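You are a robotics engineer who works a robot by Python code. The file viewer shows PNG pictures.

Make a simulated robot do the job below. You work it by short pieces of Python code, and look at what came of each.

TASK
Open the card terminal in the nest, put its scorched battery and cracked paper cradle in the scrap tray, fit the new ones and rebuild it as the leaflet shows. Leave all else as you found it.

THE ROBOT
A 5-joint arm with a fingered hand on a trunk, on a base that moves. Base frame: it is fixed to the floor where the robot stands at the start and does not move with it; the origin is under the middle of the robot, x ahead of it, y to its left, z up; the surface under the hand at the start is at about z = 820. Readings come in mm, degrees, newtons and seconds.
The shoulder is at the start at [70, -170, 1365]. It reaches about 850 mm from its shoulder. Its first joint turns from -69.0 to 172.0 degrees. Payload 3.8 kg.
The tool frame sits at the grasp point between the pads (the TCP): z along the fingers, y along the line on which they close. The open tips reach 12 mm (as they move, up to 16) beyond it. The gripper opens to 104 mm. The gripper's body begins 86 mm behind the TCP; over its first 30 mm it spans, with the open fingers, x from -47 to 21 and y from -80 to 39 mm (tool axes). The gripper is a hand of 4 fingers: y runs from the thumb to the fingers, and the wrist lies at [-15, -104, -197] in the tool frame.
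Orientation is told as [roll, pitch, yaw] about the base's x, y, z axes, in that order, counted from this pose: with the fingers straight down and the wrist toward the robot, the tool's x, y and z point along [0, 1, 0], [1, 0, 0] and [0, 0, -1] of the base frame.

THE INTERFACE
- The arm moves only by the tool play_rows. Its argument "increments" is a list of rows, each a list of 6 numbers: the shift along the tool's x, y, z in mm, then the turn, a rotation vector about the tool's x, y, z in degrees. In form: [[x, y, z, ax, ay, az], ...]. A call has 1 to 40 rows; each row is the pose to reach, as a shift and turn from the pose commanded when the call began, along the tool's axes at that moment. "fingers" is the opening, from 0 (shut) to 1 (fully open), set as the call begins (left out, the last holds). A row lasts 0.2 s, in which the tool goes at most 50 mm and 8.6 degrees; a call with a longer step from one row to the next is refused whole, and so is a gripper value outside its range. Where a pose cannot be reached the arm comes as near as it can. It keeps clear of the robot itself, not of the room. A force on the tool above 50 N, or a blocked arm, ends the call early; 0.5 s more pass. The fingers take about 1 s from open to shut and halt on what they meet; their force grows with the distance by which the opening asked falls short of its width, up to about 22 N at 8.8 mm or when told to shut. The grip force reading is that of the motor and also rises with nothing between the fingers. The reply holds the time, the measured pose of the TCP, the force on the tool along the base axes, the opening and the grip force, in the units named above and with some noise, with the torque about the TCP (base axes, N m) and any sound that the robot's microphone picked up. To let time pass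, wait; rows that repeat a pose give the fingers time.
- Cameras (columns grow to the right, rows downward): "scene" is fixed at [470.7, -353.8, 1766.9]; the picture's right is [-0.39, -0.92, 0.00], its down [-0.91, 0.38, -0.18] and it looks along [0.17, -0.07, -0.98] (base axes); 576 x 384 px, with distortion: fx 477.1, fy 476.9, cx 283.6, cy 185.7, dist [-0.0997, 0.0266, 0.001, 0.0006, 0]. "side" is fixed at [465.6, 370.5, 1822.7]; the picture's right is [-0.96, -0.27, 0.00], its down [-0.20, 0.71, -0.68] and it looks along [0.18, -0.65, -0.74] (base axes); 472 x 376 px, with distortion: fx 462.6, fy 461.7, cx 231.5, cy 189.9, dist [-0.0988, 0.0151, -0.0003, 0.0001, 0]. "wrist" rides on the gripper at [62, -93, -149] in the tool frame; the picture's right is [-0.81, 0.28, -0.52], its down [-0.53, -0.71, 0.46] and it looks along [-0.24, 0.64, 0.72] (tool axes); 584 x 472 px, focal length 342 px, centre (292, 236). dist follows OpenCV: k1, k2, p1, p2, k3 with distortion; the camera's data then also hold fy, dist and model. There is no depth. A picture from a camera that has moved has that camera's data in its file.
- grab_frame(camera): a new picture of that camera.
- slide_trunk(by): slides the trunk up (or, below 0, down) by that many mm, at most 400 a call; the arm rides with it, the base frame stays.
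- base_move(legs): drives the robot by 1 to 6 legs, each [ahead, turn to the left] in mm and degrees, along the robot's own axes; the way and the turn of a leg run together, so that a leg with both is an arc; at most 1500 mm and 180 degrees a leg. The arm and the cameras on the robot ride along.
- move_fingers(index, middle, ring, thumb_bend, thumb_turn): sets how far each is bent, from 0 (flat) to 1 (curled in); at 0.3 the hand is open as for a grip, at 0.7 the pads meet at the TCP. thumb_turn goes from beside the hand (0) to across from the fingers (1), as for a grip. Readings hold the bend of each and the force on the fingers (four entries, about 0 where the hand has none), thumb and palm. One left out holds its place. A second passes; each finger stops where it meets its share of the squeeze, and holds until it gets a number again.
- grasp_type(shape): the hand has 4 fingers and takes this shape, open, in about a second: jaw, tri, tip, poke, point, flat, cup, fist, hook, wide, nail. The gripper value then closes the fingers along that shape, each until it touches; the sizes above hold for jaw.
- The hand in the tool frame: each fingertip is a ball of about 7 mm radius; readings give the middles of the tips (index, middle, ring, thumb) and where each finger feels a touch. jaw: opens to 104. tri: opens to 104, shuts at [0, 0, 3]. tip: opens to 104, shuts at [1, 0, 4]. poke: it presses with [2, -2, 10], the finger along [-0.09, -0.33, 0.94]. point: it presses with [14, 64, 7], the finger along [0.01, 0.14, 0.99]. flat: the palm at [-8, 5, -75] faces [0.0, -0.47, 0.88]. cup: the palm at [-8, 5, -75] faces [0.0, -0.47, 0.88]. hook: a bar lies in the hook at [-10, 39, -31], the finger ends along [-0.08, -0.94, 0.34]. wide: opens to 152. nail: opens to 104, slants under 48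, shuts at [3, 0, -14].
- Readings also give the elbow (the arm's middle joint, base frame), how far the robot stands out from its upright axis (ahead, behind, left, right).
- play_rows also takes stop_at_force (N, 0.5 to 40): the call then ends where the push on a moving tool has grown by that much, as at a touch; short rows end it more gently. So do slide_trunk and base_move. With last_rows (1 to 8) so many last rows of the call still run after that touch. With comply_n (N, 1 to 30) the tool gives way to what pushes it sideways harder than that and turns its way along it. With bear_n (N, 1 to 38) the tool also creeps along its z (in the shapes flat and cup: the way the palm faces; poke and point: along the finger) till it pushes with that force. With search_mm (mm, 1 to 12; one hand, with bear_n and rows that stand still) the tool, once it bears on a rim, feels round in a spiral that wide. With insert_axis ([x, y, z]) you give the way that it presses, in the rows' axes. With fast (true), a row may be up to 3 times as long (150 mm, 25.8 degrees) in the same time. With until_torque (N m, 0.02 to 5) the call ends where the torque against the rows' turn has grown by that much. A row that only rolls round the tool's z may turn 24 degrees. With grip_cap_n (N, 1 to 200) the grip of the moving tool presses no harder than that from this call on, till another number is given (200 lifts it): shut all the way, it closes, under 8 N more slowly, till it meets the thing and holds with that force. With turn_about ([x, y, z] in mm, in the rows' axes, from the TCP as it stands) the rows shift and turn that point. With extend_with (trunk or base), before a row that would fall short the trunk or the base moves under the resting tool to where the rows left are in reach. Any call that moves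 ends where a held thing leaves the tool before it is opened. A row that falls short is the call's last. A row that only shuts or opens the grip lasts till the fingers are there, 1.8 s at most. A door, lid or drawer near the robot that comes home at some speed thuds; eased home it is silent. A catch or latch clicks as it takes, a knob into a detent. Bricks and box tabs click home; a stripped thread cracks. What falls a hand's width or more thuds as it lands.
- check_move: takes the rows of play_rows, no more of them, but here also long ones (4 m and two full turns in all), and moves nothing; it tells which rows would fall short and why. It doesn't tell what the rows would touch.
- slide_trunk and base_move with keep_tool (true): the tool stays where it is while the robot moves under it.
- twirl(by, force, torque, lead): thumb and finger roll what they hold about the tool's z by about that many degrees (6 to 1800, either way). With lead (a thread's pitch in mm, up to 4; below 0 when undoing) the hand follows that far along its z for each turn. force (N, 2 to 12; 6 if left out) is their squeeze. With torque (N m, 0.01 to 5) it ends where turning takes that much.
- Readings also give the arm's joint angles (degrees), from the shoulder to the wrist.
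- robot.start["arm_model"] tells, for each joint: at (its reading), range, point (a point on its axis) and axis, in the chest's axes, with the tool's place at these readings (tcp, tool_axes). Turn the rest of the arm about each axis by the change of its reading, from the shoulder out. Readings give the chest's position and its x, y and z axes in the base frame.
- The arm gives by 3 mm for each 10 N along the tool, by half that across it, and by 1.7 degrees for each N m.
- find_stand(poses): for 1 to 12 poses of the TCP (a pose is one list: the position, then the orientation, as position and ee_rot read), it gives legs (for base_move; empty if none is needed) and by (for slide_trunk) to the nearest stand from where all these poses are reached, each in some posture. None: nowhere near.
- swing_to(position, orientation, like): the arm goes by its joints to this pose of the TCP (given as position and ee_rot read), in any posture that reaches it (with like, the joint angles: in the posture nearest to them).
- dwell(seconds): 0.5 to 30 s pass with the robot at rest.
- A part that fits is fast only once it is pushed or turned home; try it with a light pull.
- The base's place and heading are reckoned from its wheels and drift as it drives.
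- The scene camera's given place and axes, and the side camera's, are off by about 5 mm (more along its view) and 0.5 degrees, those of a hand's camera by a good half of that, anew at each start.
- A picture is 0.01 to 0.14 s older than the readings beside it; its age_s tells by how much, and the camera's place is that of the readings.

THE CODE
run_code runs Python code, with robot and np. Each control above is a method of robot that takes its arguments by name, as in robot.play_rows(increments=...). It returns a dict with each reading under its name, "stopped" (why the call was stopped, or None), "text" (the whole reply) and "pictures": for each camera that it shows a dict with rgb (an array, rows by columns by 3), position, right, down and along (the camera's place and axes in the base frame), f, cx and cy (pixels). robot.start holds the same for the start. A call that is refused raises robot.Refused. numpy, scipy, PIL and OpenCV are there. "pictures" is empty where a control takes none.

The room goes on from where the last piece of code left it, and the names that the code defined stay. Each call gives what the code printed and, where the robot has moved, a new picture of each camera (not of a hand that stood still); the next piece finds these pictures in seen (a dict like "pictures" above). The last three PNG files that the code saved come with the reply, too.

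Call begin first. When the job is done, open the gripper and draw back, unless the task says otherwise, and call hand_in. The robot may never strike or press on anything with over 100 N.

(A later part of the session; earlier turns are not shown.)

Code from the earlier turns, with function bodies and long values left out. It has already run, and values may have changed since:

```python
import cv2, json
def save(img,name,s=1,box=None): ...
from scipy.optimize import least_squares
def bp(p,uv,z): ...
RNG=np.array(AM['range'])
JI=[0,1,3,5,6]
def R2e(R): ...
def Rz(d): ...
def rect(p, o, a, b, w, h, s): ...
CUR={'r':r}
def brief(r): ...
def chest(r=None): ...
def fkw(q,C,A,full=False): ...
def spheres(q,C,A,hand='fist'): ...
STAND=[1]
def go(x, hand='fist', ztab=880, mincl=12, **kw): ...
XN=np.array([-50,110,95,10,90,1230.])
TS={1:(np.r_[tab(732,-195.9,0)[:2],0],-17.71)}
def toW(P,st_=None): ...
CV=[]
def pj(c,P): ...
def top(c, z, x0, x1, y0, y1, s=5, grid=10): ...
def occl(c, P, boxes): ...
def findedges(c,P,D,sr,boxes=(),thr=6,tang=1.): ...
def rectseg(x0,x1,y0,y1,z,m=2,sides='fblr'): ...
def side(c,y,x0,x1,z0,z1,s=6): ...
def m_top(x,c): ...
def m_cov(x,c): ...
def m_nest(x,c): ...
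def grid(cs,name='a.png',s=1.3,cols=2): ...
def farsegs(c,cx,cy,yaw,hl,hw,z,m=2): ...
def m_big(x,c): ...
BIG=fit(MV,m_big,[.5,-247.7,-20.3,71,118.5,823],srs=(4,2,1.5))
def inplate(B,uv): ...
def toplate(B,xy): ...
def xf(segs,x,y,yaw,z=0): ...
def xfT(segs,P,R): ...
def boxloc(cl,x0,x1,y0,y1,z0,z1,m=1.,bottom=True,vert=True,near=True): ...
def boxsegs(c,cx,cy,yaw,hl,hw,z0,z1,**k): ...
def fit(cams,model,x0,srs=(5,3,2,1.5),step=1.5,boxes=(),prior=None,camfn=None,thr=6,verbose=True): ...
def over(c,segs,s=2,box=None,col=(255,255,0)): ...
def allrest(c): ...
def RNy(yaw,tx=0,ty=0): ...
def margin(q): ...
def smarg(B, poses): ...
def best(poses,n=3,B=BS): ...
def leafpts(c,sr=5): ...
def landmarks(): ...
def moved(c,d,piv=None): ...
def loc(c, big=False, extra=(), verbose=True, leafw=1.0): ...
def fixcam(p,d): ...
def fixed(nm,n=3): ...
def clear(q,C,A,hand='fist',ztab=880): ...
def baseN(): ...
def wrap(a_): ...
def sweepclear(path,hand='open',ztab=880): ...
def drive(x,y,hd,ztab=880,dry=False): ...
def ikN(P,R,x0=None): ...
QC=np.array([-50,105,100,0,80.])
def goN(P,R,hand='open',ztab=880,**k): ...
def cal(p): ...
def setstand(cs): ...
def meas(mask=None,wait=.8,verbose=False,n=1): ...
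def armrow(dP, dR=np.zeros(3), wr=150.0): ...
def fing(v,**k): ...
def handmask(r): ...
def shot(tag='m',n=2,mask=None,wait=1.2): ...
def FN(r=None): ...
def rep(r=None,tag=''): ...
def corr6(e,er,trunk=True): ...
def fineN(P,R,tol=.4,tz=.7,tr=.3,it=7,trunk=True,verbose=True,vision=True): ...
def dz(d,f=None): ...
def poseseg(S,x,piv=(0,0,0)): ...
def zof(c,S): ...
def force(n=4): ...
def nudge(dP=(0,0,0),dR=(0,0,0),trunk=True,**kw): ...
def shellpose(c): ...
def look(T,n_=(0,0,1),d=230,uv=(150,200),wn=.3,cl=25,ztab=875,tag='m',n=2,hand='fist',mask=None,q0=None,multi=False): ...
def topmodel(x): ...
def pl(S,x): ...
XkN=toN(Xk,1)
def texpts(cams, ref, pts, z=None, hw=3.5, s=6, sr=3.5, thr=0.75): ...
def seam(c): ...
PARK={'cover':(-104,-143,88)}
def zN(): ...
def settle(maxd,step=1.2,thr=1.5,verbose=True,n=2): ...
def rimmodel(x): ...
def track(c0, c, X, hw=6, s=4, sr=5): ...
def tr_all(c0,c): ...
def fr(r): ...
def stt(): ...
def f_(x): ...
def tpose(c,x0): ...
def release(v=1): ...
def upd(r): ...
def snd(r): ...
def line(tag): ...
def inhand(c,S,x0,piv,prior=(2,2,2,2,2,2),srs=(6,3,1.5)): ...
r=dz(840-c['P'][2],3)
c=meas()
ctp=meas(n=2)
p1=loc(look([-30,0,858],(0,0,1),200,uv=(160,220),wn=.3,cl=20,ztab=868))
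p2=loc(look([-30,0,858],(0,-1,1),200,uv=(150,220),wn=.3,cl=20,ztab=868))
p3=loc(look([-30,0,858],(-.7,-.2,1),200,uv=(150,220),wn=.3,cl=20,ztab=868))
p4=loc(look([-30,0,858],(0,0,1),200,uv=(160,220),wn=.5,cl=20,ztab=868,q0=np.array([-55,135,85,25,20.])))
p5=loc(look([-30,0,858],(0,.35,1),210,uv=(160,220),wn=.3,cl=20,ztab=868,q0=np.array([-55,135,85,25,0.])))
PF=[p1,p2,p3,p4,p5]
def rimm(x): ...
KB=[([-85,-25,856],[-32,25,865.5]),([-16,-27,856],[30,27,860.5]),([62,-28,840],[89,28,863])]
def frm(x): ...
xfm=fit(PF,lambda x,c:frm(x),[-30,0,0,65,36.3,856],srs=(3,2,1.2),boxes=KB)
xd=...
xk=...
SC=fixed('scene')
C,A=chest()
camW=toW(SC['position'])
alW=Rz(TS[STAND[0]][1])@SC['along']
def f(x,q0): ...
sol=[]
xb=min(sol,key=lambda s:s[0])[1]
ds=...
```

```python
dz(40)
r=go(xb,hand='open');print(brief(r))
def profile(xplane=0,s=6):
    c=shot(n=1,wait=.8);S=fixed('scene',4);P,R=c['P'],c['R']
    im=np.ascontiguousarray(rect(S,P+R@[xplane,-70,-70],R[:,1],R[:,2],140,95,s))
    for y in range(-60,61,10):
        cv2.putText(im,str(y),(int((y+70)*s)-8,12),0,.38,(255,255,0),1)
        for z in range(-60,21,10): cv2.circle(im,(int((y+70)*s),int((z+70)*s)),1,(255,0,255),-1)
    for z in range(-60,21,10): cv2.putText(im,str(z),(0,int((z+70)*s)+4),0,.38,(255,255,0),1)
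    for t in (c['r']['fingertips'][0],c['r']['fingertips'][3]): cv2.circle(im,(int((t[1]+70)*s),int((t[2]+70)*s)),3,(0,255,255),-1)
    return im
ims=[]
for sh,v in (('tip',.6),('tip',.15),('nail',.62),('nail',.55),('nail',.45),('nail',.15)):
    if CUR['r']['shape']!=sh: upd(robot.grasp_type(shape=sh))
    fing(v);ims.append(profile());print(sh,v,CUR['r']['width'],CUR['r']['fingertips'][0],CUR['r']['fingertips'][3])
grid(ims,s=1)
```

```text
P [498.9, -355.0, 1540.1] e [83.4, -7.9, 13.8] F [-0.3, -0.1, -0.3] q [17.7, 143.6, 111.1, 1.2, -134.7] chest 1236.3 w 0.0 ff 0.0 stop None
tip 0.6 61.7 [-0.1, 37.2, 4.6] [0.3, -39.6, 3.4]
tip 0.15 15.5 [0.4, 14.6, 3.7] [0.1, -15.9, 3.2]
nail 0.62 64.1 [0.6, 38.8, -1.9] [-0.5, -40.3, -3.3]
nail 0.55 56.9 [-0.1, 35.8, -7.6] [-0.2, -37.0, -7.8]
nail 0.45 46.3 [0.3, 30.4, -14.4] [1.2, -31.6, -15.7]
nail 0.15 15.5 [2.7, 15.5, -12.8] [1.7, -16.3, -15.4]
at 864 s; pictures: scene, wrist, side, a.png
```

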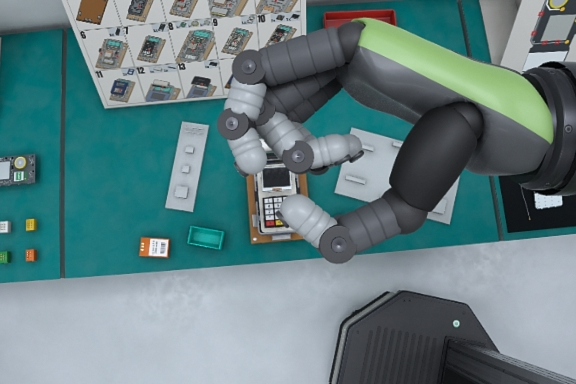

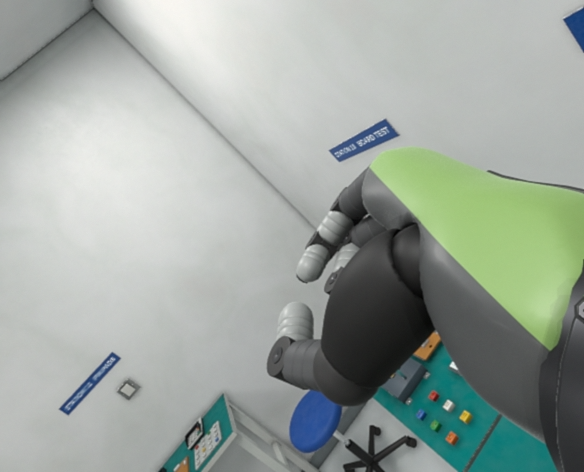

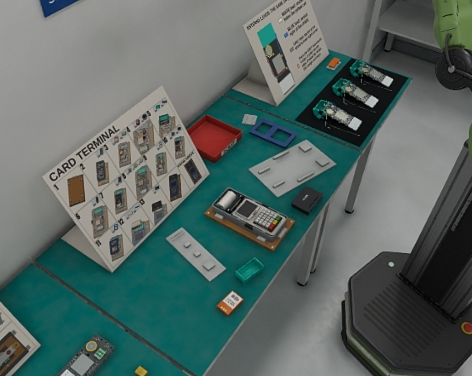

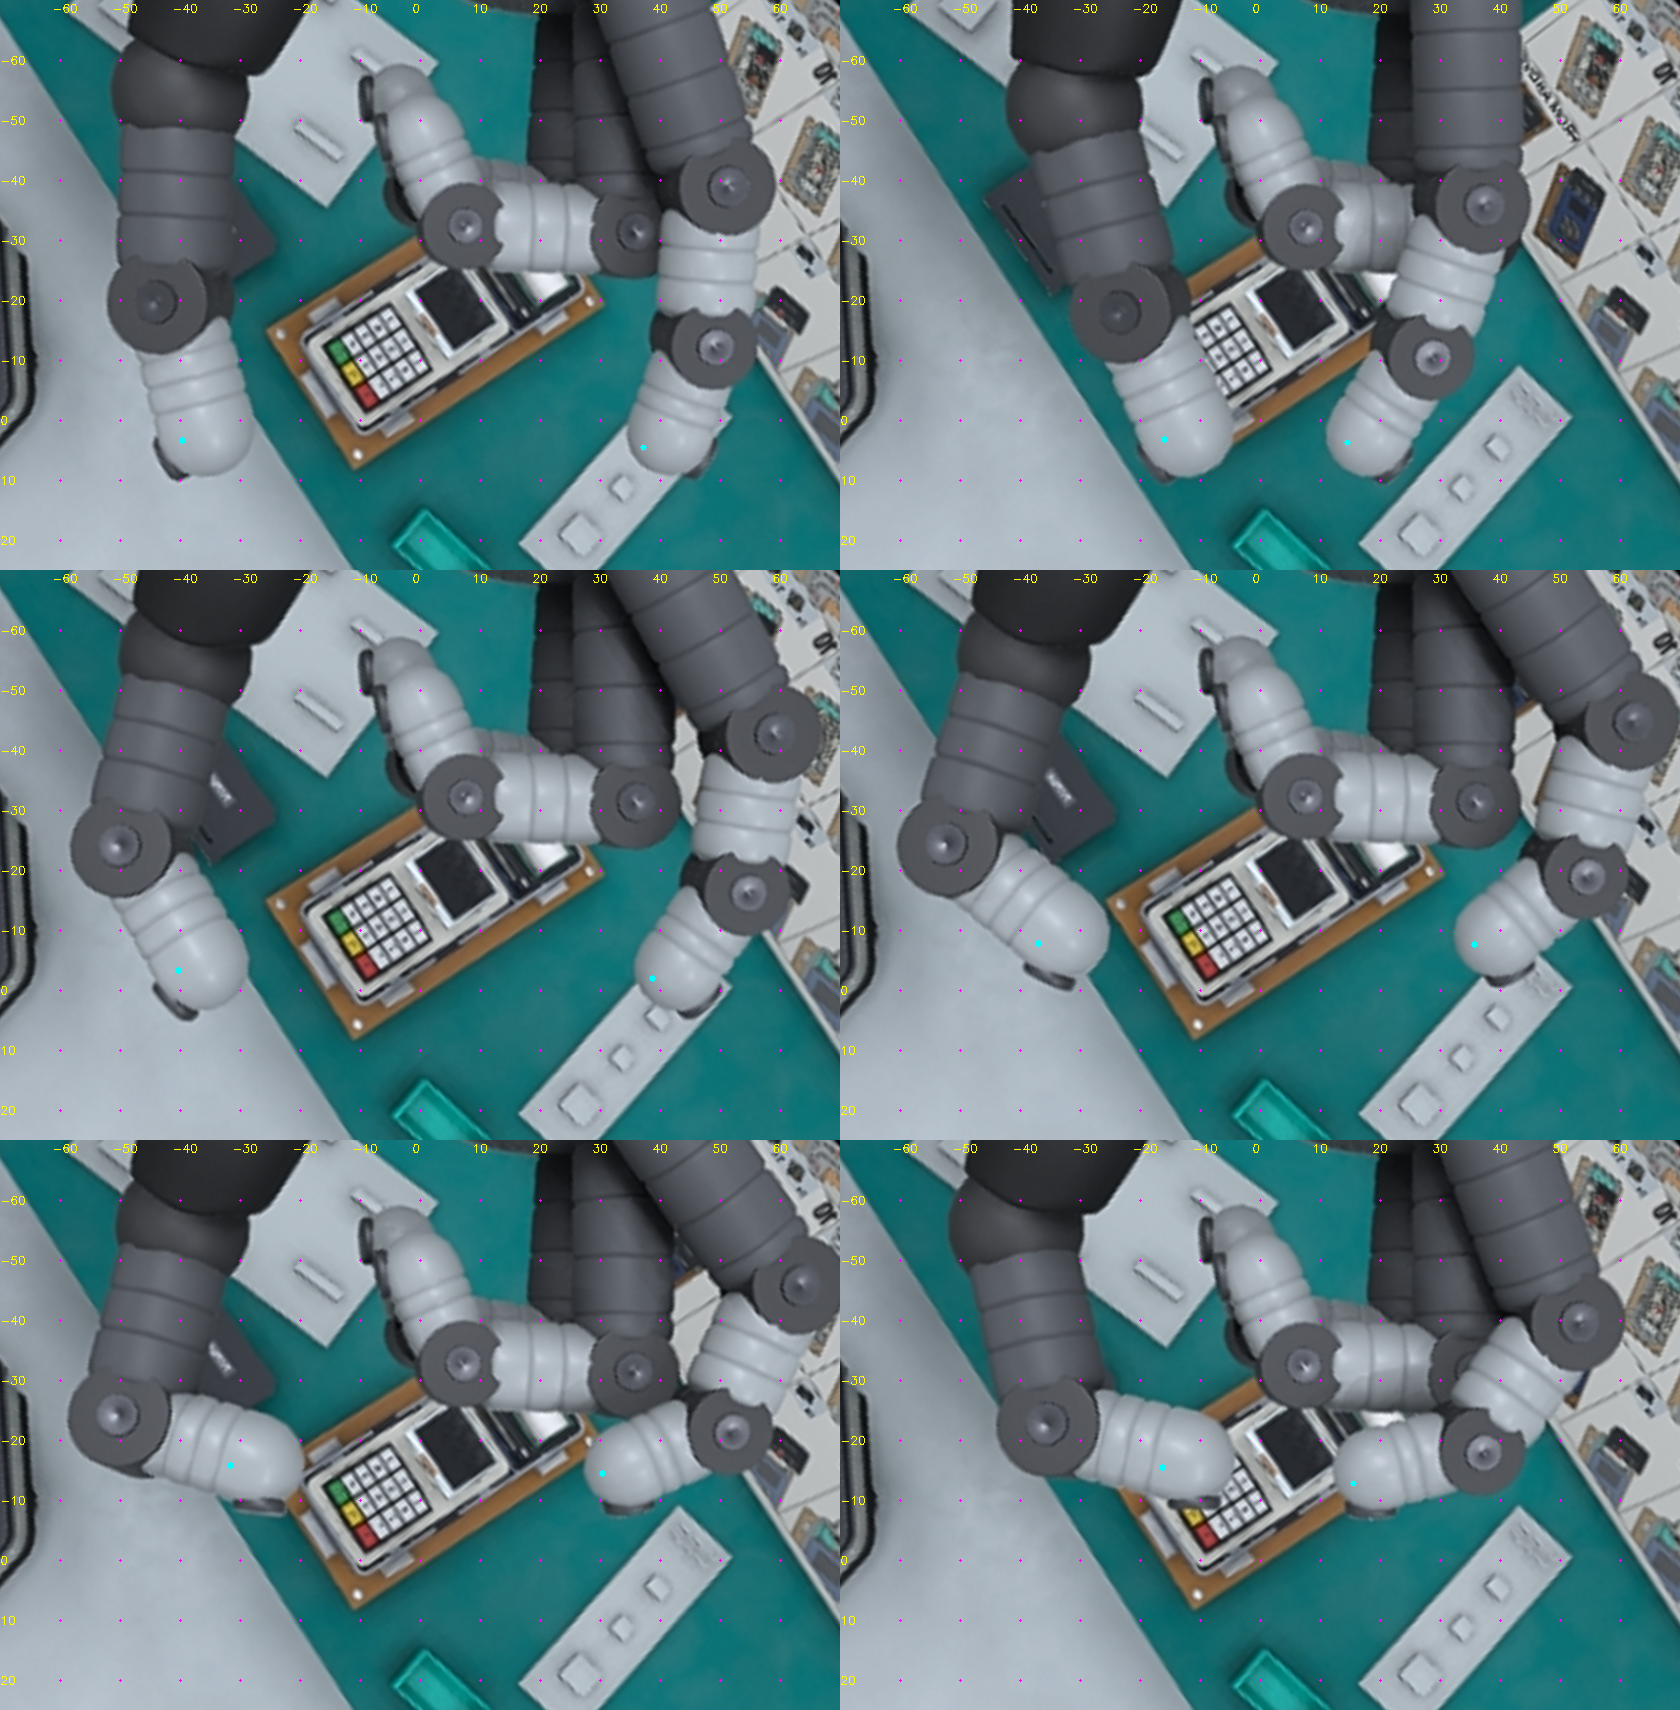

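```python
upd(robot.grasp_type(shape='tri'));fing(.65)
r=go(np.r_[QC,1330],hand='open');print(brief(r))
for nm,uv in (('p1',(43.5,-84.7)),('p2',(-38,-84.8)),('short',(0,85)),('long',(0,0))):
    xy=inplate(BIG,uv);print(nm,xy,[(yw,round(float(margin(ikN([xy[0],xy[1],838],RNy(yw),XN))),1)) for yw in (50,60,70,80,90,100,110,120)])
c=meas(verbose=True,n=2);save(c['rgb'],'a.png',2)
```

```text
P [623.0, -531.1, 944.9] e [-8.0, -0.3, 79.3] F [-0.1, 0.0, -0.2] q [-50.4, 105.2, 99.7, 0.2, 80.0] chest 1330.0 w 66.7 ff 0.1 stop None
p1 [  10.94 -341.76] [(50, 20.0), (60, 17.9), (70, 13.9), (80, 10.7), (90, 7.8), (100, 5.1), (110, 2.4), (120, -10.0)]
p2 [ -65.5  -313.47] [(50, -10.0), (60, 20.0), (70, 14.2), (80, 10.1), (90, 6.9), (100, 4.2), (110, 1.6), (120, -10.0)]
short [  29.25 -167.53] [(50, 8.1), (60, 11.5), (70, 12.9), (80, 13.1), (90, 12.8), (100, 12.1), (110, 11.1), (120, 10.0)]
long [  -0.35 -247.21] [(50, 15.9), (60, 15.0), (70, 13.4), (80, 11.7), (90, 10.0), (100, 8.2), (110, 6.4), (120, 4.5)]
loc [-0.22 -0.34  0.04 -0.02  0.02 -0.03] edges 257 mad 0.12 leaf 3 mad 0.21 sd [0.12 0.14 0.25]
at 882 s; pictures: scene, wrist, side, a.png
```

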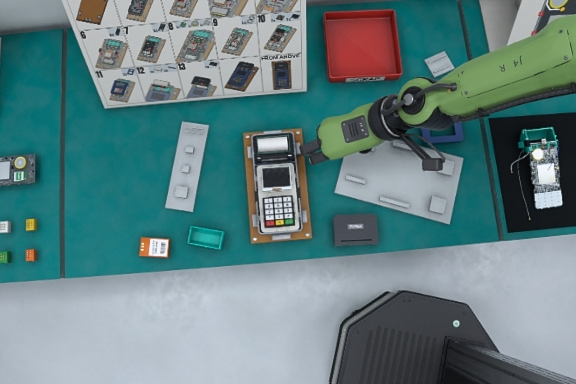

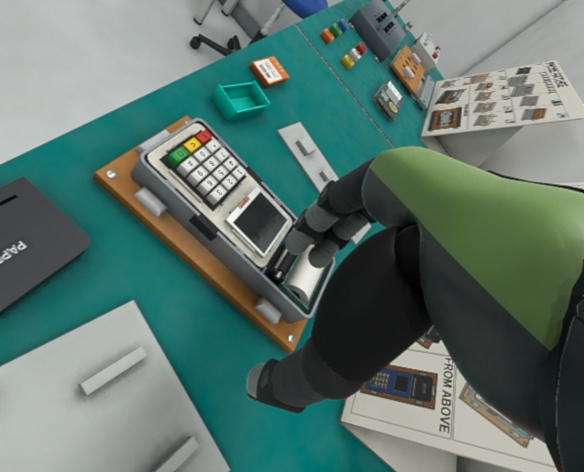

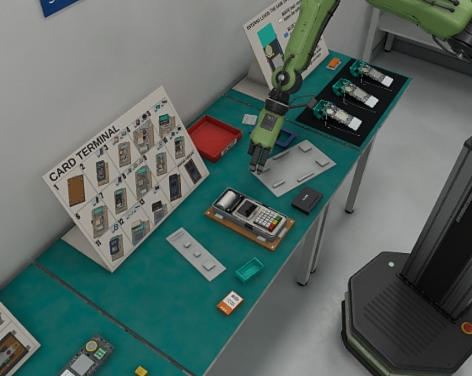

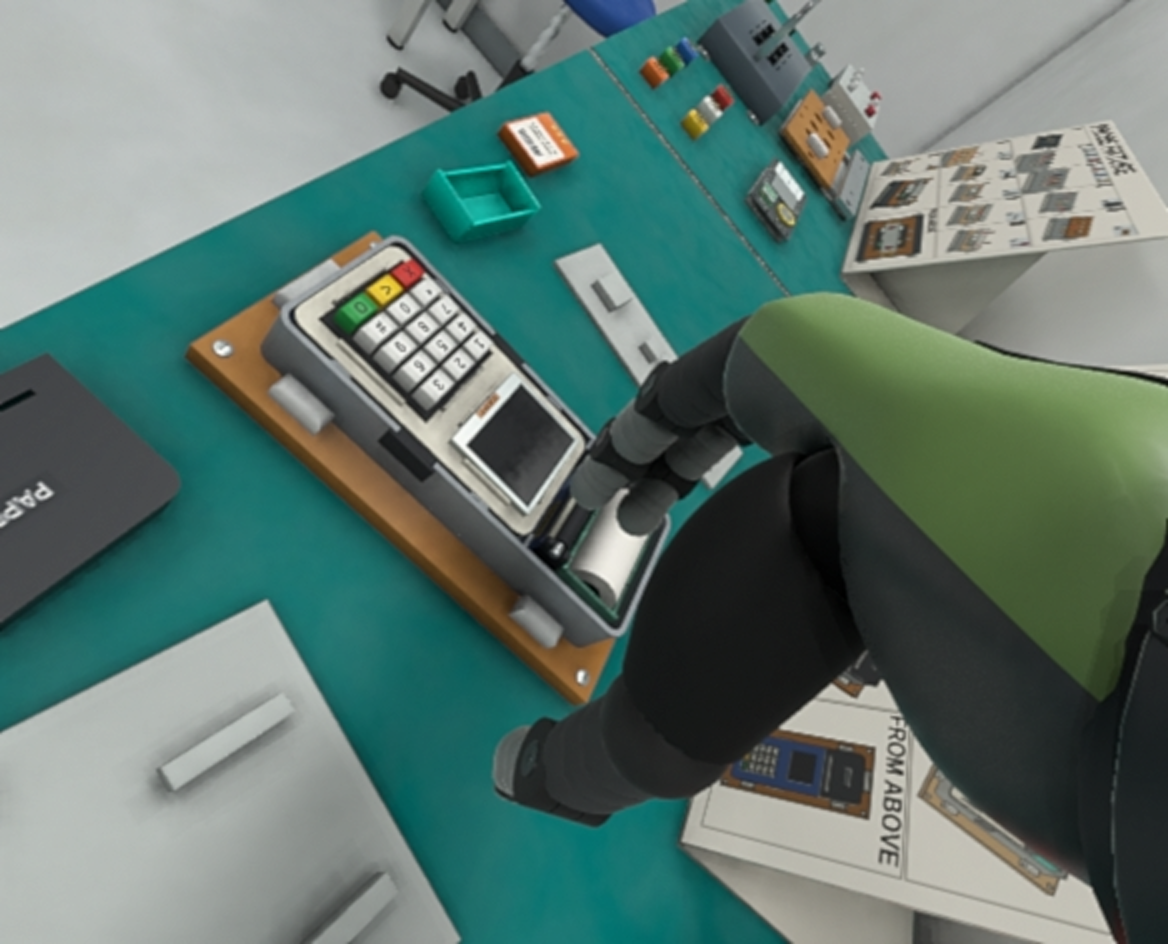

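```python
fing(.6)
goN([-57.8,.3,905],RNy(90))
c=fineN([-57.8,.3,880],RNy(90.1),it=3)
dz(870-c['P'][2],2);c=fineN([-57.8,.3,867.8],RNy(90.1),it=3,tz=.5,tr=.6);print(force(2),CUR['r']['finger forces'])
def grip(cap,wait=1.5):
    r=fing(0,grip_cap_n=cap)
    for k in range(6):
        r=upd(robot.dwell(seconds=.7))
        if r['finger_force']>cap*.85: break
    print('grip w',r['width'],r['finger_force'],r['finger forces'],'tips',r['fingertips'],'touch',r.get('touch'),'F',FN(r));return r
grip(7);ck0=meas(n=2);print(ck0['P'],R2e(ck0['R']))
r=dz(2);print(force(2));r=dz(3);rep(r);c=meas(n=2);print(c['P'],track(ck0,c,[-79.6,0,865.5],sr=8),track(ck0,c,[-92,-33,855]))
save(np.hstack([cc['rgb'][200:472,170:480] for cc in (ck0,c)]),'a.png',2.8)
```

```text
fine 3 err [-0.15  0.38  0.51] [-0.1   0.08 -0.11]
fine 3 err [-0.73 -0.49 -0.33] [ 0.11  0.18 -0.06]
[-0.31 -0.16  1.4   0.06  0.02  0.  ] [0.1, 0.0, 0.1, 0.1, 0.0, 0.0]
grip w 47.8 7.1 [3.7, 4.7, 0.0, 0.1, 5.8, 0.0] tips [[9.6, 30.1, 4.6], [-8.8, 32.0, 3.4], [-24.5, -7.0, -61.8], [0.2, -31.0, 3.4]] touch [[9.2, 27.0, 6.2], [-5.4, 29.8, 11.4], None, [0.6, -26.8, 4.0]] F [ 0.1  -0.28  5.2 ]
[-58.54   0.4  868.52] [ 0.05 -0.15 90.09]
[ 0.65  1.61  0.9   0.05  0.01 -0.01]
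 P [-58.6    0.29 871.17] e [ 0.2   0.3  90.05] F [ 1.24 -0.2  -2.3 ] M [-0.01 -0.    0.03] w 47.2 grip 7.4 [2.6, 3.6, 0.0, 0.1, 5.5, 0.0] stop None {'touch': [[7.9, 25.0, 3.1], [-5.4, 30.4, 11.4], None, [-0.7, -24.8, 2.6]]}
[-58.43   0.07 872.02] (0.6 across, 2.8 up, q0.99) (-0.3 across, -0.2 up, q0.99)
at 909 s; pictures: scene, wrist, side, a.png
```

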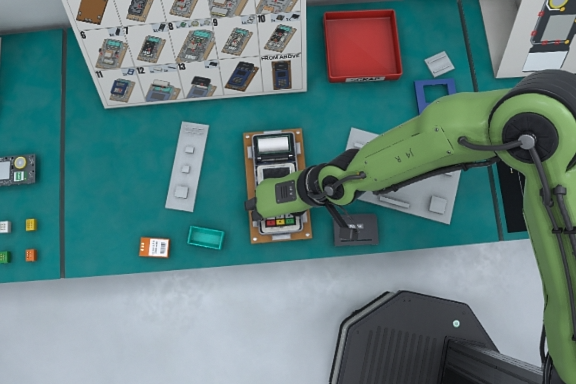

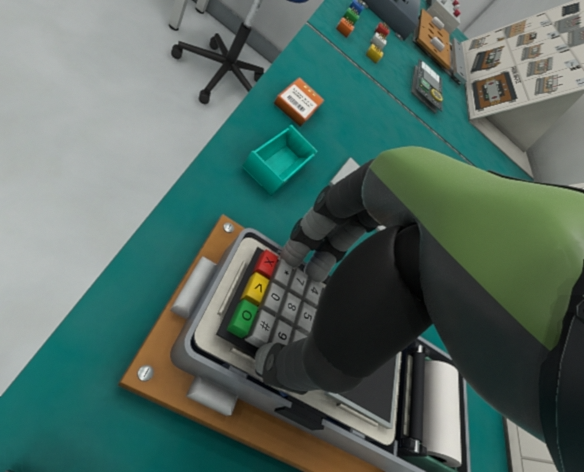

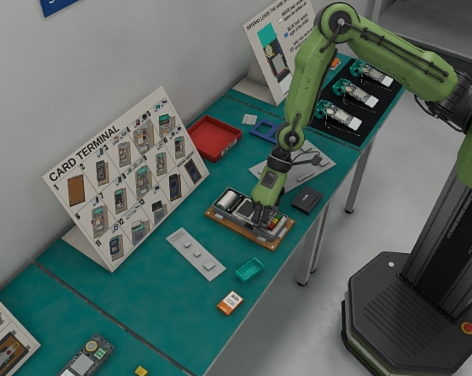

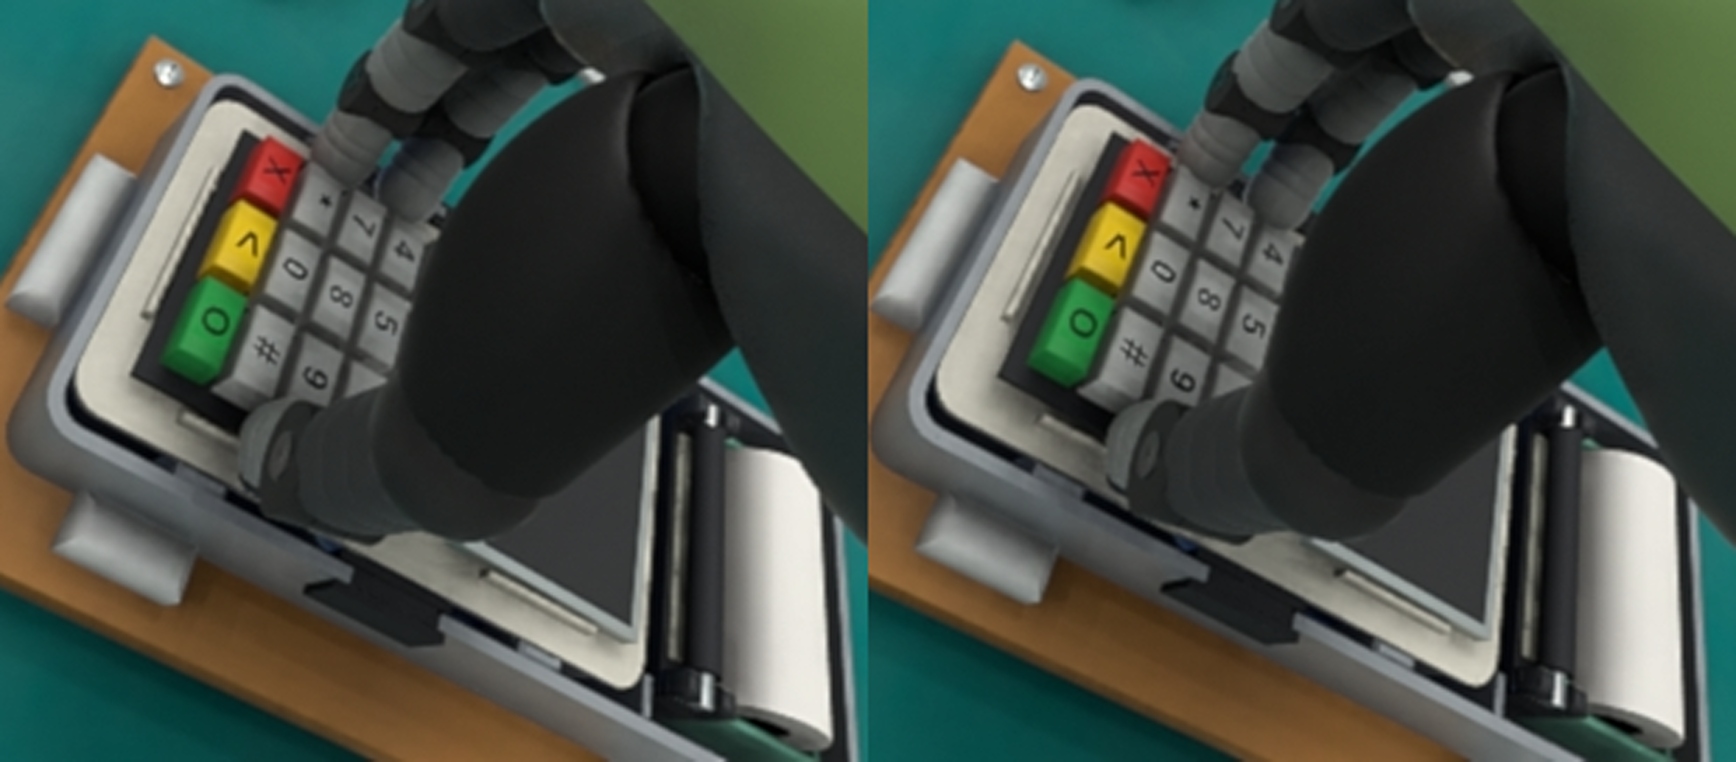

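```python
print(force(3))
line('now')
r=CUR['r']
print(r['text'])
import inspect
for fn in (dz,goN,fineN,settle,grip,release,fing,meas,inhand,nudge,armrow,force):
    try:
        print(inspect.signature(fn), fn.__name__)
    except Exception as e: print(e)
```

```text
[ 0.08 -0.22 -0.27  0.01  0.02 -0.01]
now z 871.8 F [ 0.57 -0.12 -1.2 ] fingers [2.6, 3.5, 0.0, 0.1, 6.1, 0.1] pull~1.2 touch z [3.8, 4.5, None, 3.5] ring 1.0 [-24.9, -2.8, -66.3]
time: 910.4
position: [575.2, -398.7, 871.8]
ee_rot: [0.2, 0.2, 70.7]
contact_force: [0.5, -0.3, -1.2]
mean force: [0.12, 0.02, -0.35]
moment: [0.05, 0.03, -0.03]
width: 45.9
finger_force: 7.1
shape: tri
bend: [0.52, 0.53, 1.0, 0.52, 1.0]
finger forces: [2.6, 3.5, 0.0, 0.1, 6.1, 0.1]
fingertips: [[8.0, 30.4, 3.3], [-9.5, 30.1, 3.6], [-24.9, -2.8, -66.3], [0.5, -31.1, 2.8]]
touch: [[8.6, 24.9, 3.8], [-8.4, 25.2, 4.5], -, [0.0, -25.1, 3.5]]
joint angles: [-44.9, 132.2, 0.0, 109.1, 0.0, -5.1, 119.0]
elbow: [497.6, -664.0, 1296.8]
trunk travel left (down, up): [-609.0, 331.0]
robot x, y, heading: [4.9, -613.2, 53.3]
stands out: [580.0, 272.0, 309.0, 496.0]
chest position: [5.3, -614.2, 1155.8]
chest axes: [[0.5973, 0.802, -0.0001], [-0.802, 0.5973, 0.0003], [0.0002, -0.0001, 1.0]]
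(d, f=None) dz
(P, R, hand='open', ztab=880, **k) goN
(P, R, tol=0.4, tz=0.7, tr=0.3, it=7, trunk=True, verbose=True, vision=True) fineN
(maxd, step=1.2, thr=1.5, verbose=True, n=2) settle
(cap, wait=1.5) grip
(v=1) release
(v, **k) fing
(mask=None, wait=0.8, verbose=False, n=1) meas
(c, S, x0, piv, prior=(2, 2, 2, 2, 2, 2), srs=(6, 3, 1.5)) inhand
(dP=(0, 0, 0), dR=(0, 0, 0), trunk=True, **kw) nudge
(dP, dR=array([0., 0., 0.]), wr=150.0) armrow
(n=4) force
at 910 s; pictures: scene, wrist, side
```

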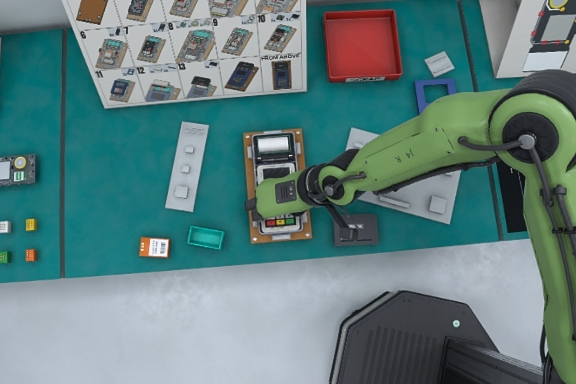

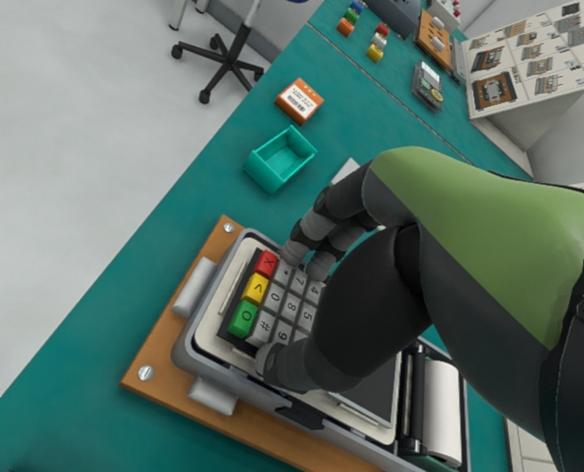

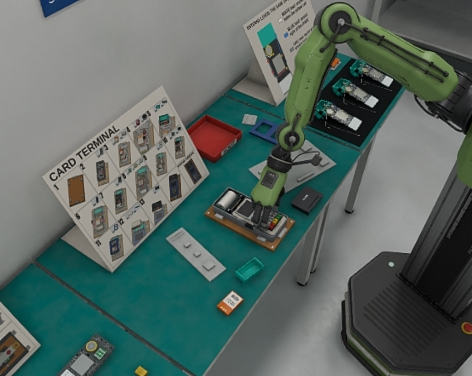

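```python
dz(6); line('up6'); print(force(2))
dz(40); line('up46')
c=meas(); print(c['P'],c['R'])
save(c['rgb'],'w.png',2)
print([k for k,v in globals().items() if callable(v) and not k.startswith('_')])
```

```text
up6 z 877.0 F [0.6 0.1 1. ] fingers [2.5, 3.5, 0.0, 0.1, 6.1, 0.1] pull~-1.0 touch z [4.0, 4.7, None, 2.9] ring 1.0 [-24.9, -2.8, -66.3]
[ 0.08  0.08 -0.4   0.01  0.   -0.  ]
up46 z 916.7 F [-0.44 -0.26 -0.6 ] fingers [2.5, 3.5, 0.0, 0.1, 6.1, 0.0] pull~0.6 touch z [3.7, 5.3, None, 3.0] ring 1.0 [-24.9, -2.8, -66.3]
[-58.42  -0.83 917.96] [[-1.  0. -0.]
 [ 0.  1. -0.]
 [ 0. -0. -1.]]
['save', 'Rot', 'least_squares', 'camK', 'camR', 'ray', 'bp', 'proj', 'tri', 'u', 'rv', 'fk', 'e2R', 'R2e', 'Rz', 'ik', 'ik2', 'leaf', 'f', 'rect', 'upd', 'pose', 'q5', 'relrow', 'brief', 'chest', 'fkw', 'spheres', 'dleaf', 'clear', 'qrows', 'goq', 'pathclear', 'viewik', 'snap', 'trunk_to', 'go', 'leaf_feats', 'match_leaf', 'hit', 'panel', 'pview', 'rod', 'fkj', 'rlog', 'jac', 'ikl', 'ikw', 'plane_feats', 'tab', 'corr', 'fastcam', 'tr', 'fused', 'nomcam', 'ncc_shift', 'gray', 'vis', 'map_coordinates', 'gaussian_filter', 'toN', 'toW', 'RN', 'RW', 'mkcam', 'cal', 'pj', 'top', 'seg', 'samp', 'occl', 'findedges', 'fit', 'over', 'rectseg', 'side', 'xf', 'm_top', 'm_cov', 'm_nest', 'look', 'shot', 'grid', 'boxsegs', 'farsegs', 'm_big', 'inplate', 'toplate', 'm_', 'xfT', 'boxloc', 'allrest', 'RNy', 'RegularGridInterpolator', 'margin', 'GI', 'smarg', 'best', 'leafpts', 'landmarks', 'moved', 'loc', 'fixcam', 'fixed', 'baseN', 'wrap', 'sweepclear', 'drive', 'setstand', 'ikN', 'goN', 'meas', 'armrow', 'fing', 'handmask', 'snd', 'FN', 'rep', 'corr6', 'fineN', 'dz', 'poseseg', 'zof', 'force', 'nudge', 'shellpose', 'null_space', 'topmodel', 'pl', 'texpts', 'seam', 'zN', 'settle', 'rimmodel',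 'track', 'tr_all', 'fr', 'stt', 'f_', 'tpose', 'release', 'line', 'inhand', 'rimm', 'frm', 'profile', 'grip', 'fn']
at 914 s; pictures: scene, wrist, side, w.png
```

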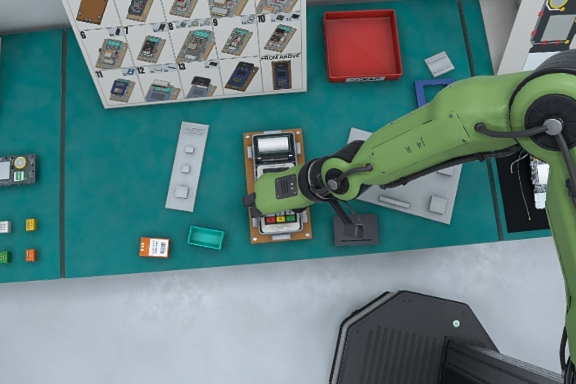

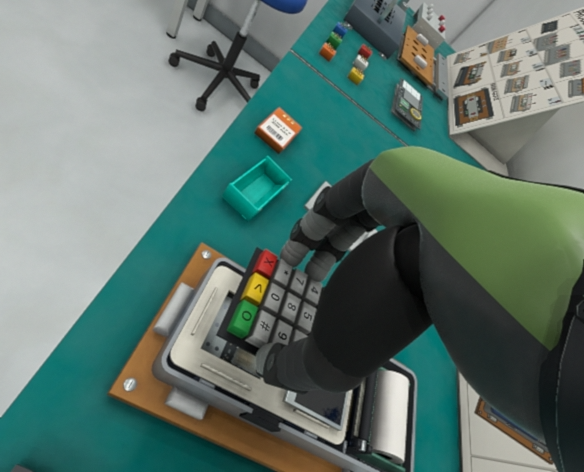

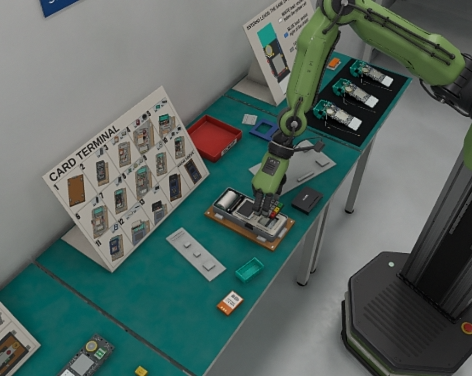

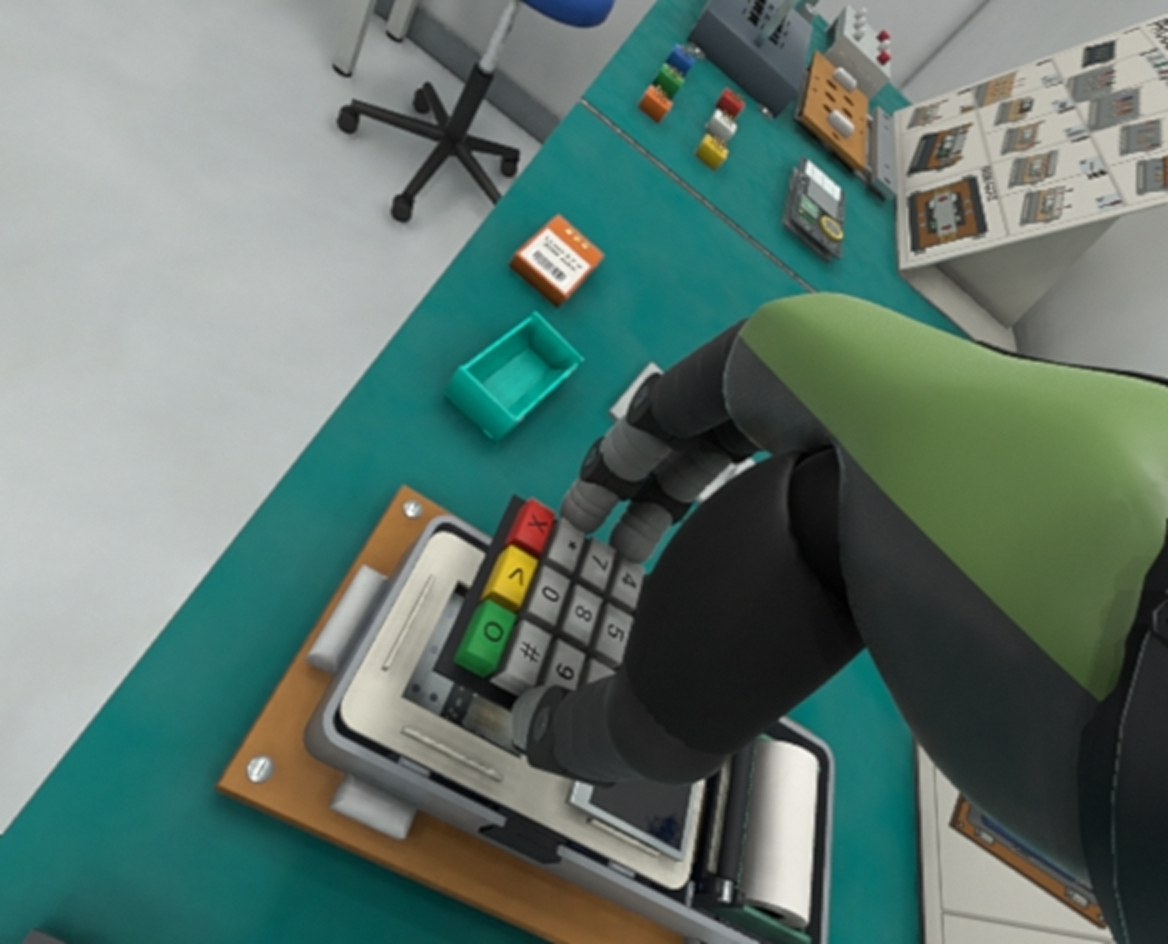

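```python
cK1=c
goN(np.array([-65.5,-313.5,915.]),RNy(70))
c=meas(); print(c['P'],c['R']); line('above')
save(c['rgb'],'w.png',2)
sc=fixed('scene')
save(top(c,831.7,-140,80,-400,-200,4,20),'t.png',1)
```

```text
[ -63.54 -315.69  914.49] [[-0.94  0.34  0.  ]
 [ 0.34  0.94 -0.  ]
 [-0.   -0.   -1.  ]]
above z 914.2 F [-0.7   0.18 -0.4 ] fingers [3.1, 3.4, 0.1, 0.1, 6.3, 0.0] pull~0.5 touch z [4.4, 4.9, None, 3.8] ring 1.0 [-24.9, -2.8, -66.3]
at 924 s; pictures: scene, wrist, side, w.png, t.png
```

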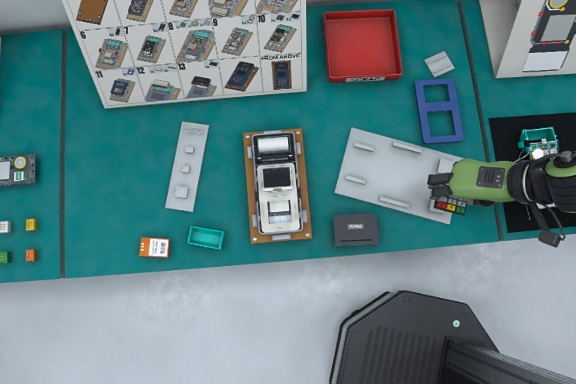

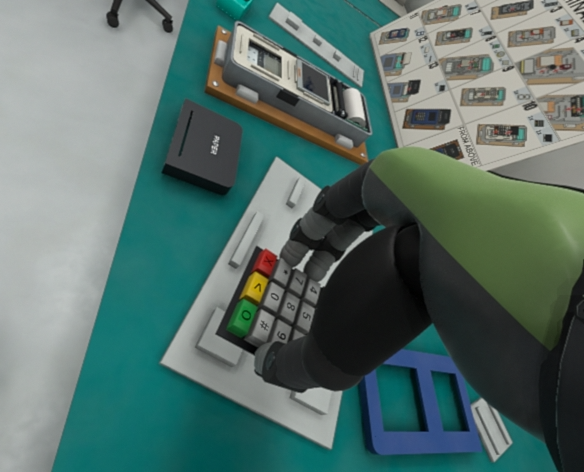

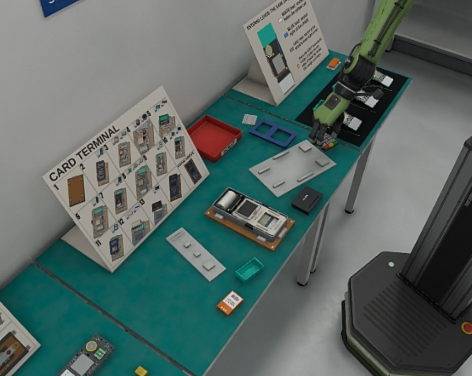

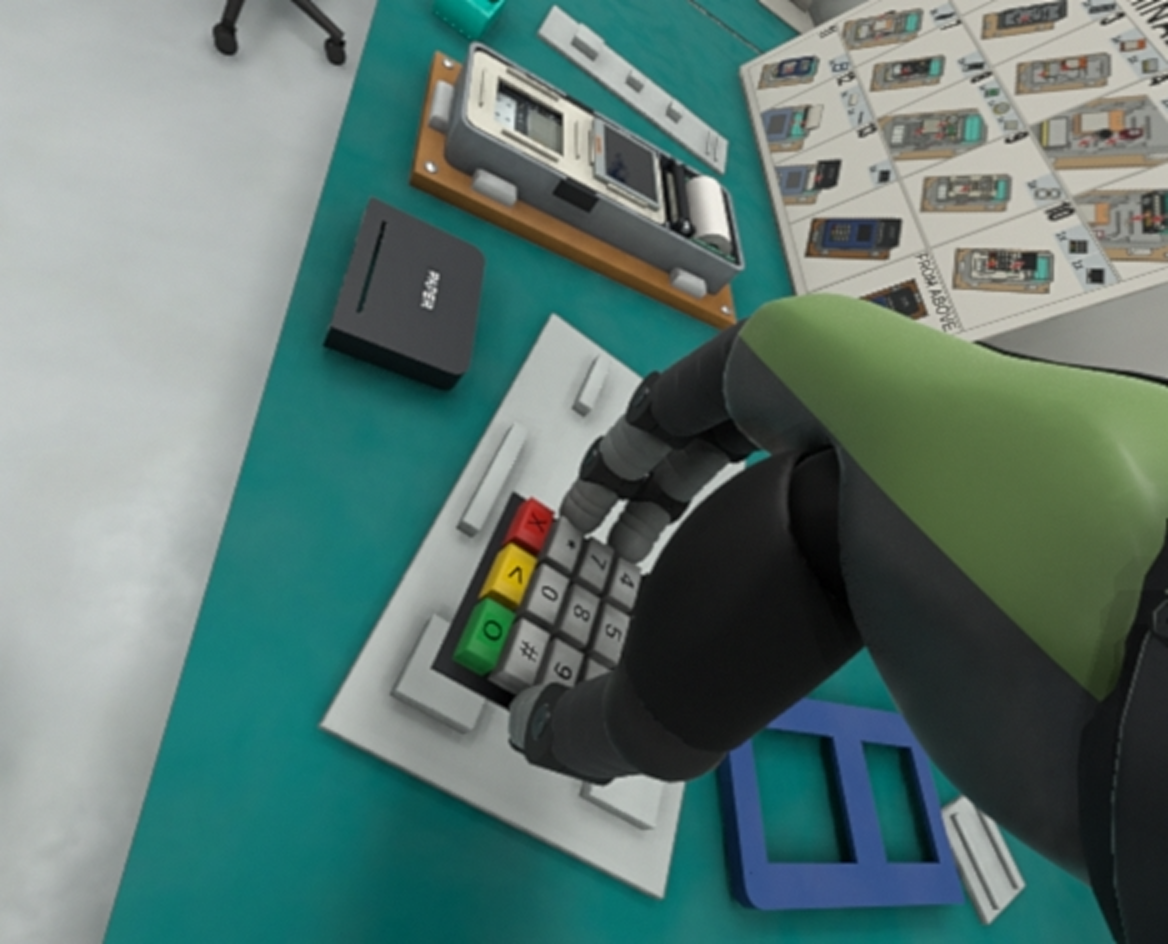

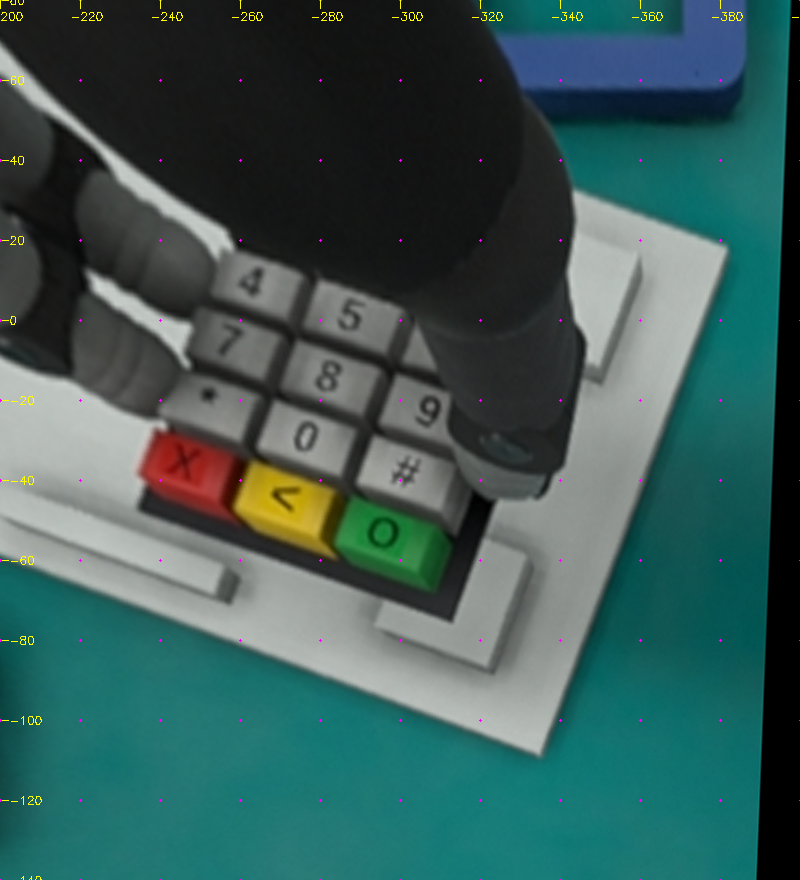

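```python
dz(-55)
c=fineN(np.array([-66.5,-313.2,852.]),RNy(70),tol=0.8,tz=1.5,tr=0.6,it=4)
line('near')
out=settle(10,step=1.2,thr=1.3)
print(out); c=meas(); print(c['P']); line('down')
save(c['rgb'],'w.png',2)
```

```text
fine 1 err [-0.48 -0.22  0.31] [-0.05 -0.21 -0.03]
near z 851.9 F [-0.5  -0.07 -0.9 ] fingers [3.0, 3.4, 0.0, 0.0, 6.4, 0.0] pull~0.9 touch z [3.6, 4.9, None, 2.7] ring 1.0 [-24.9, -2.8, -66.3]
settle 850.0:-0.5 849.4:0.2 848.2:0.4 847.4:-0.3 846.7:-0.2 844.8:1.4 F [-0.19 -0.81  1.4   0.03 -0.02 -0.02]
[-0.19 -0.81  1.4   0.03 -0.02 -0.02]
[ -66.52 -312.85  845.43]
down z 844.8 F [-0.31 -0.32  3.4 ] fingers [2.9, 3.0, 0.0, 0.0, 7.2, 0.0] pull~-3.4 touch z [3.7, 6.0, None, 2.9] ring 1.0 [-24.9, -2.8, -66.3]
at 934 s; pictures: scene, wrist, side, w.png
```

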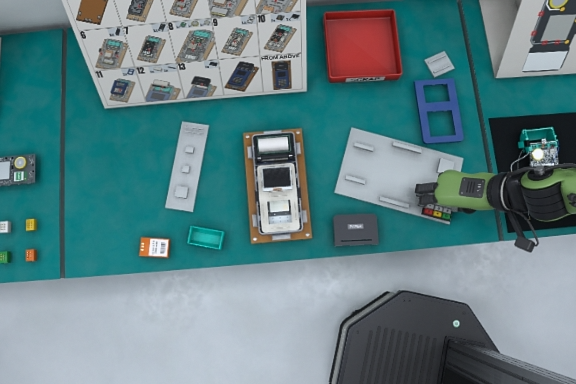

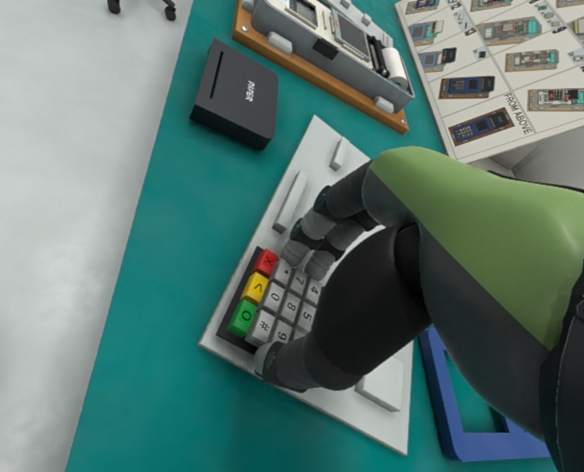

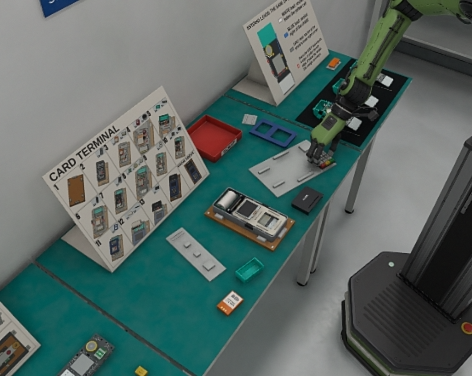

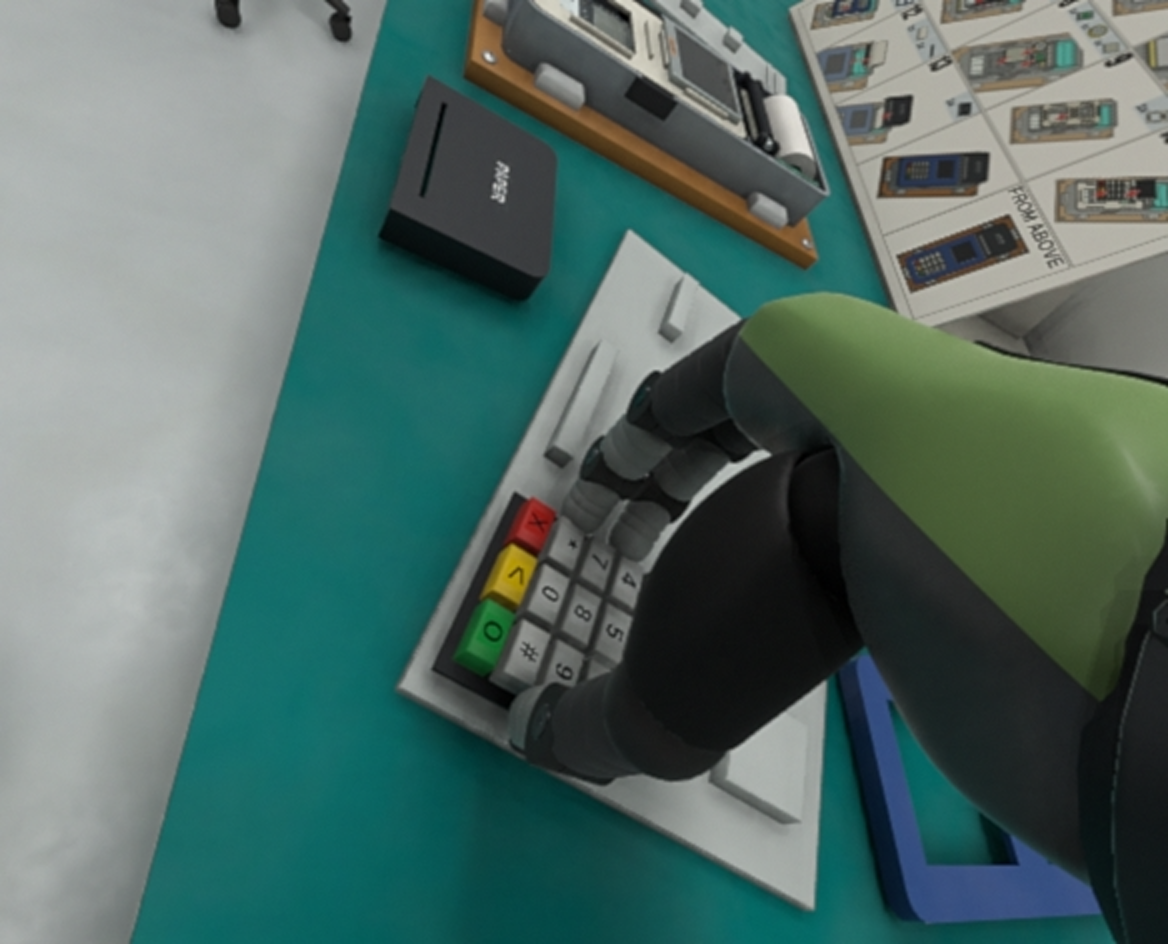

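```python
PARK['keypad']=dict(P=c['P'].copy(),R=c['R'].copy(),c=c,seat=np.array([-58.54,0.40,868.52]))
release(0.66)
line('open')
c2=meas(); PARK['keypad']['c_open']=c2
dz(60)
c=meas(); print(c['P'])
save(c['rgb'],'w.png',2)
print(xd, xk, xfm)
```

```text
released w 69.6 [0.1, 0.1, 0.0, 0.1, 0.0, 0.0] []
open z 844.5 F [-0.47 -0.17  0.1 ] fingers [0.1, 0.1, 0.0, 0.1, 0.0, 0.0] pull~-0.1 touch z [] ring 0.95 [-25.1, -6.7, -55.9]
[ -66.66 -312.82  904.33]
[  6.48   0.54  -0.81  23.4   28.   859.06] [-57.8    0.03   0.11  29.16  28.9  857.32] [-29.86   0.53   0.07  65.16  36.28 854.91]
at 938 s; pictures: scene, wrist, side, w.png
```

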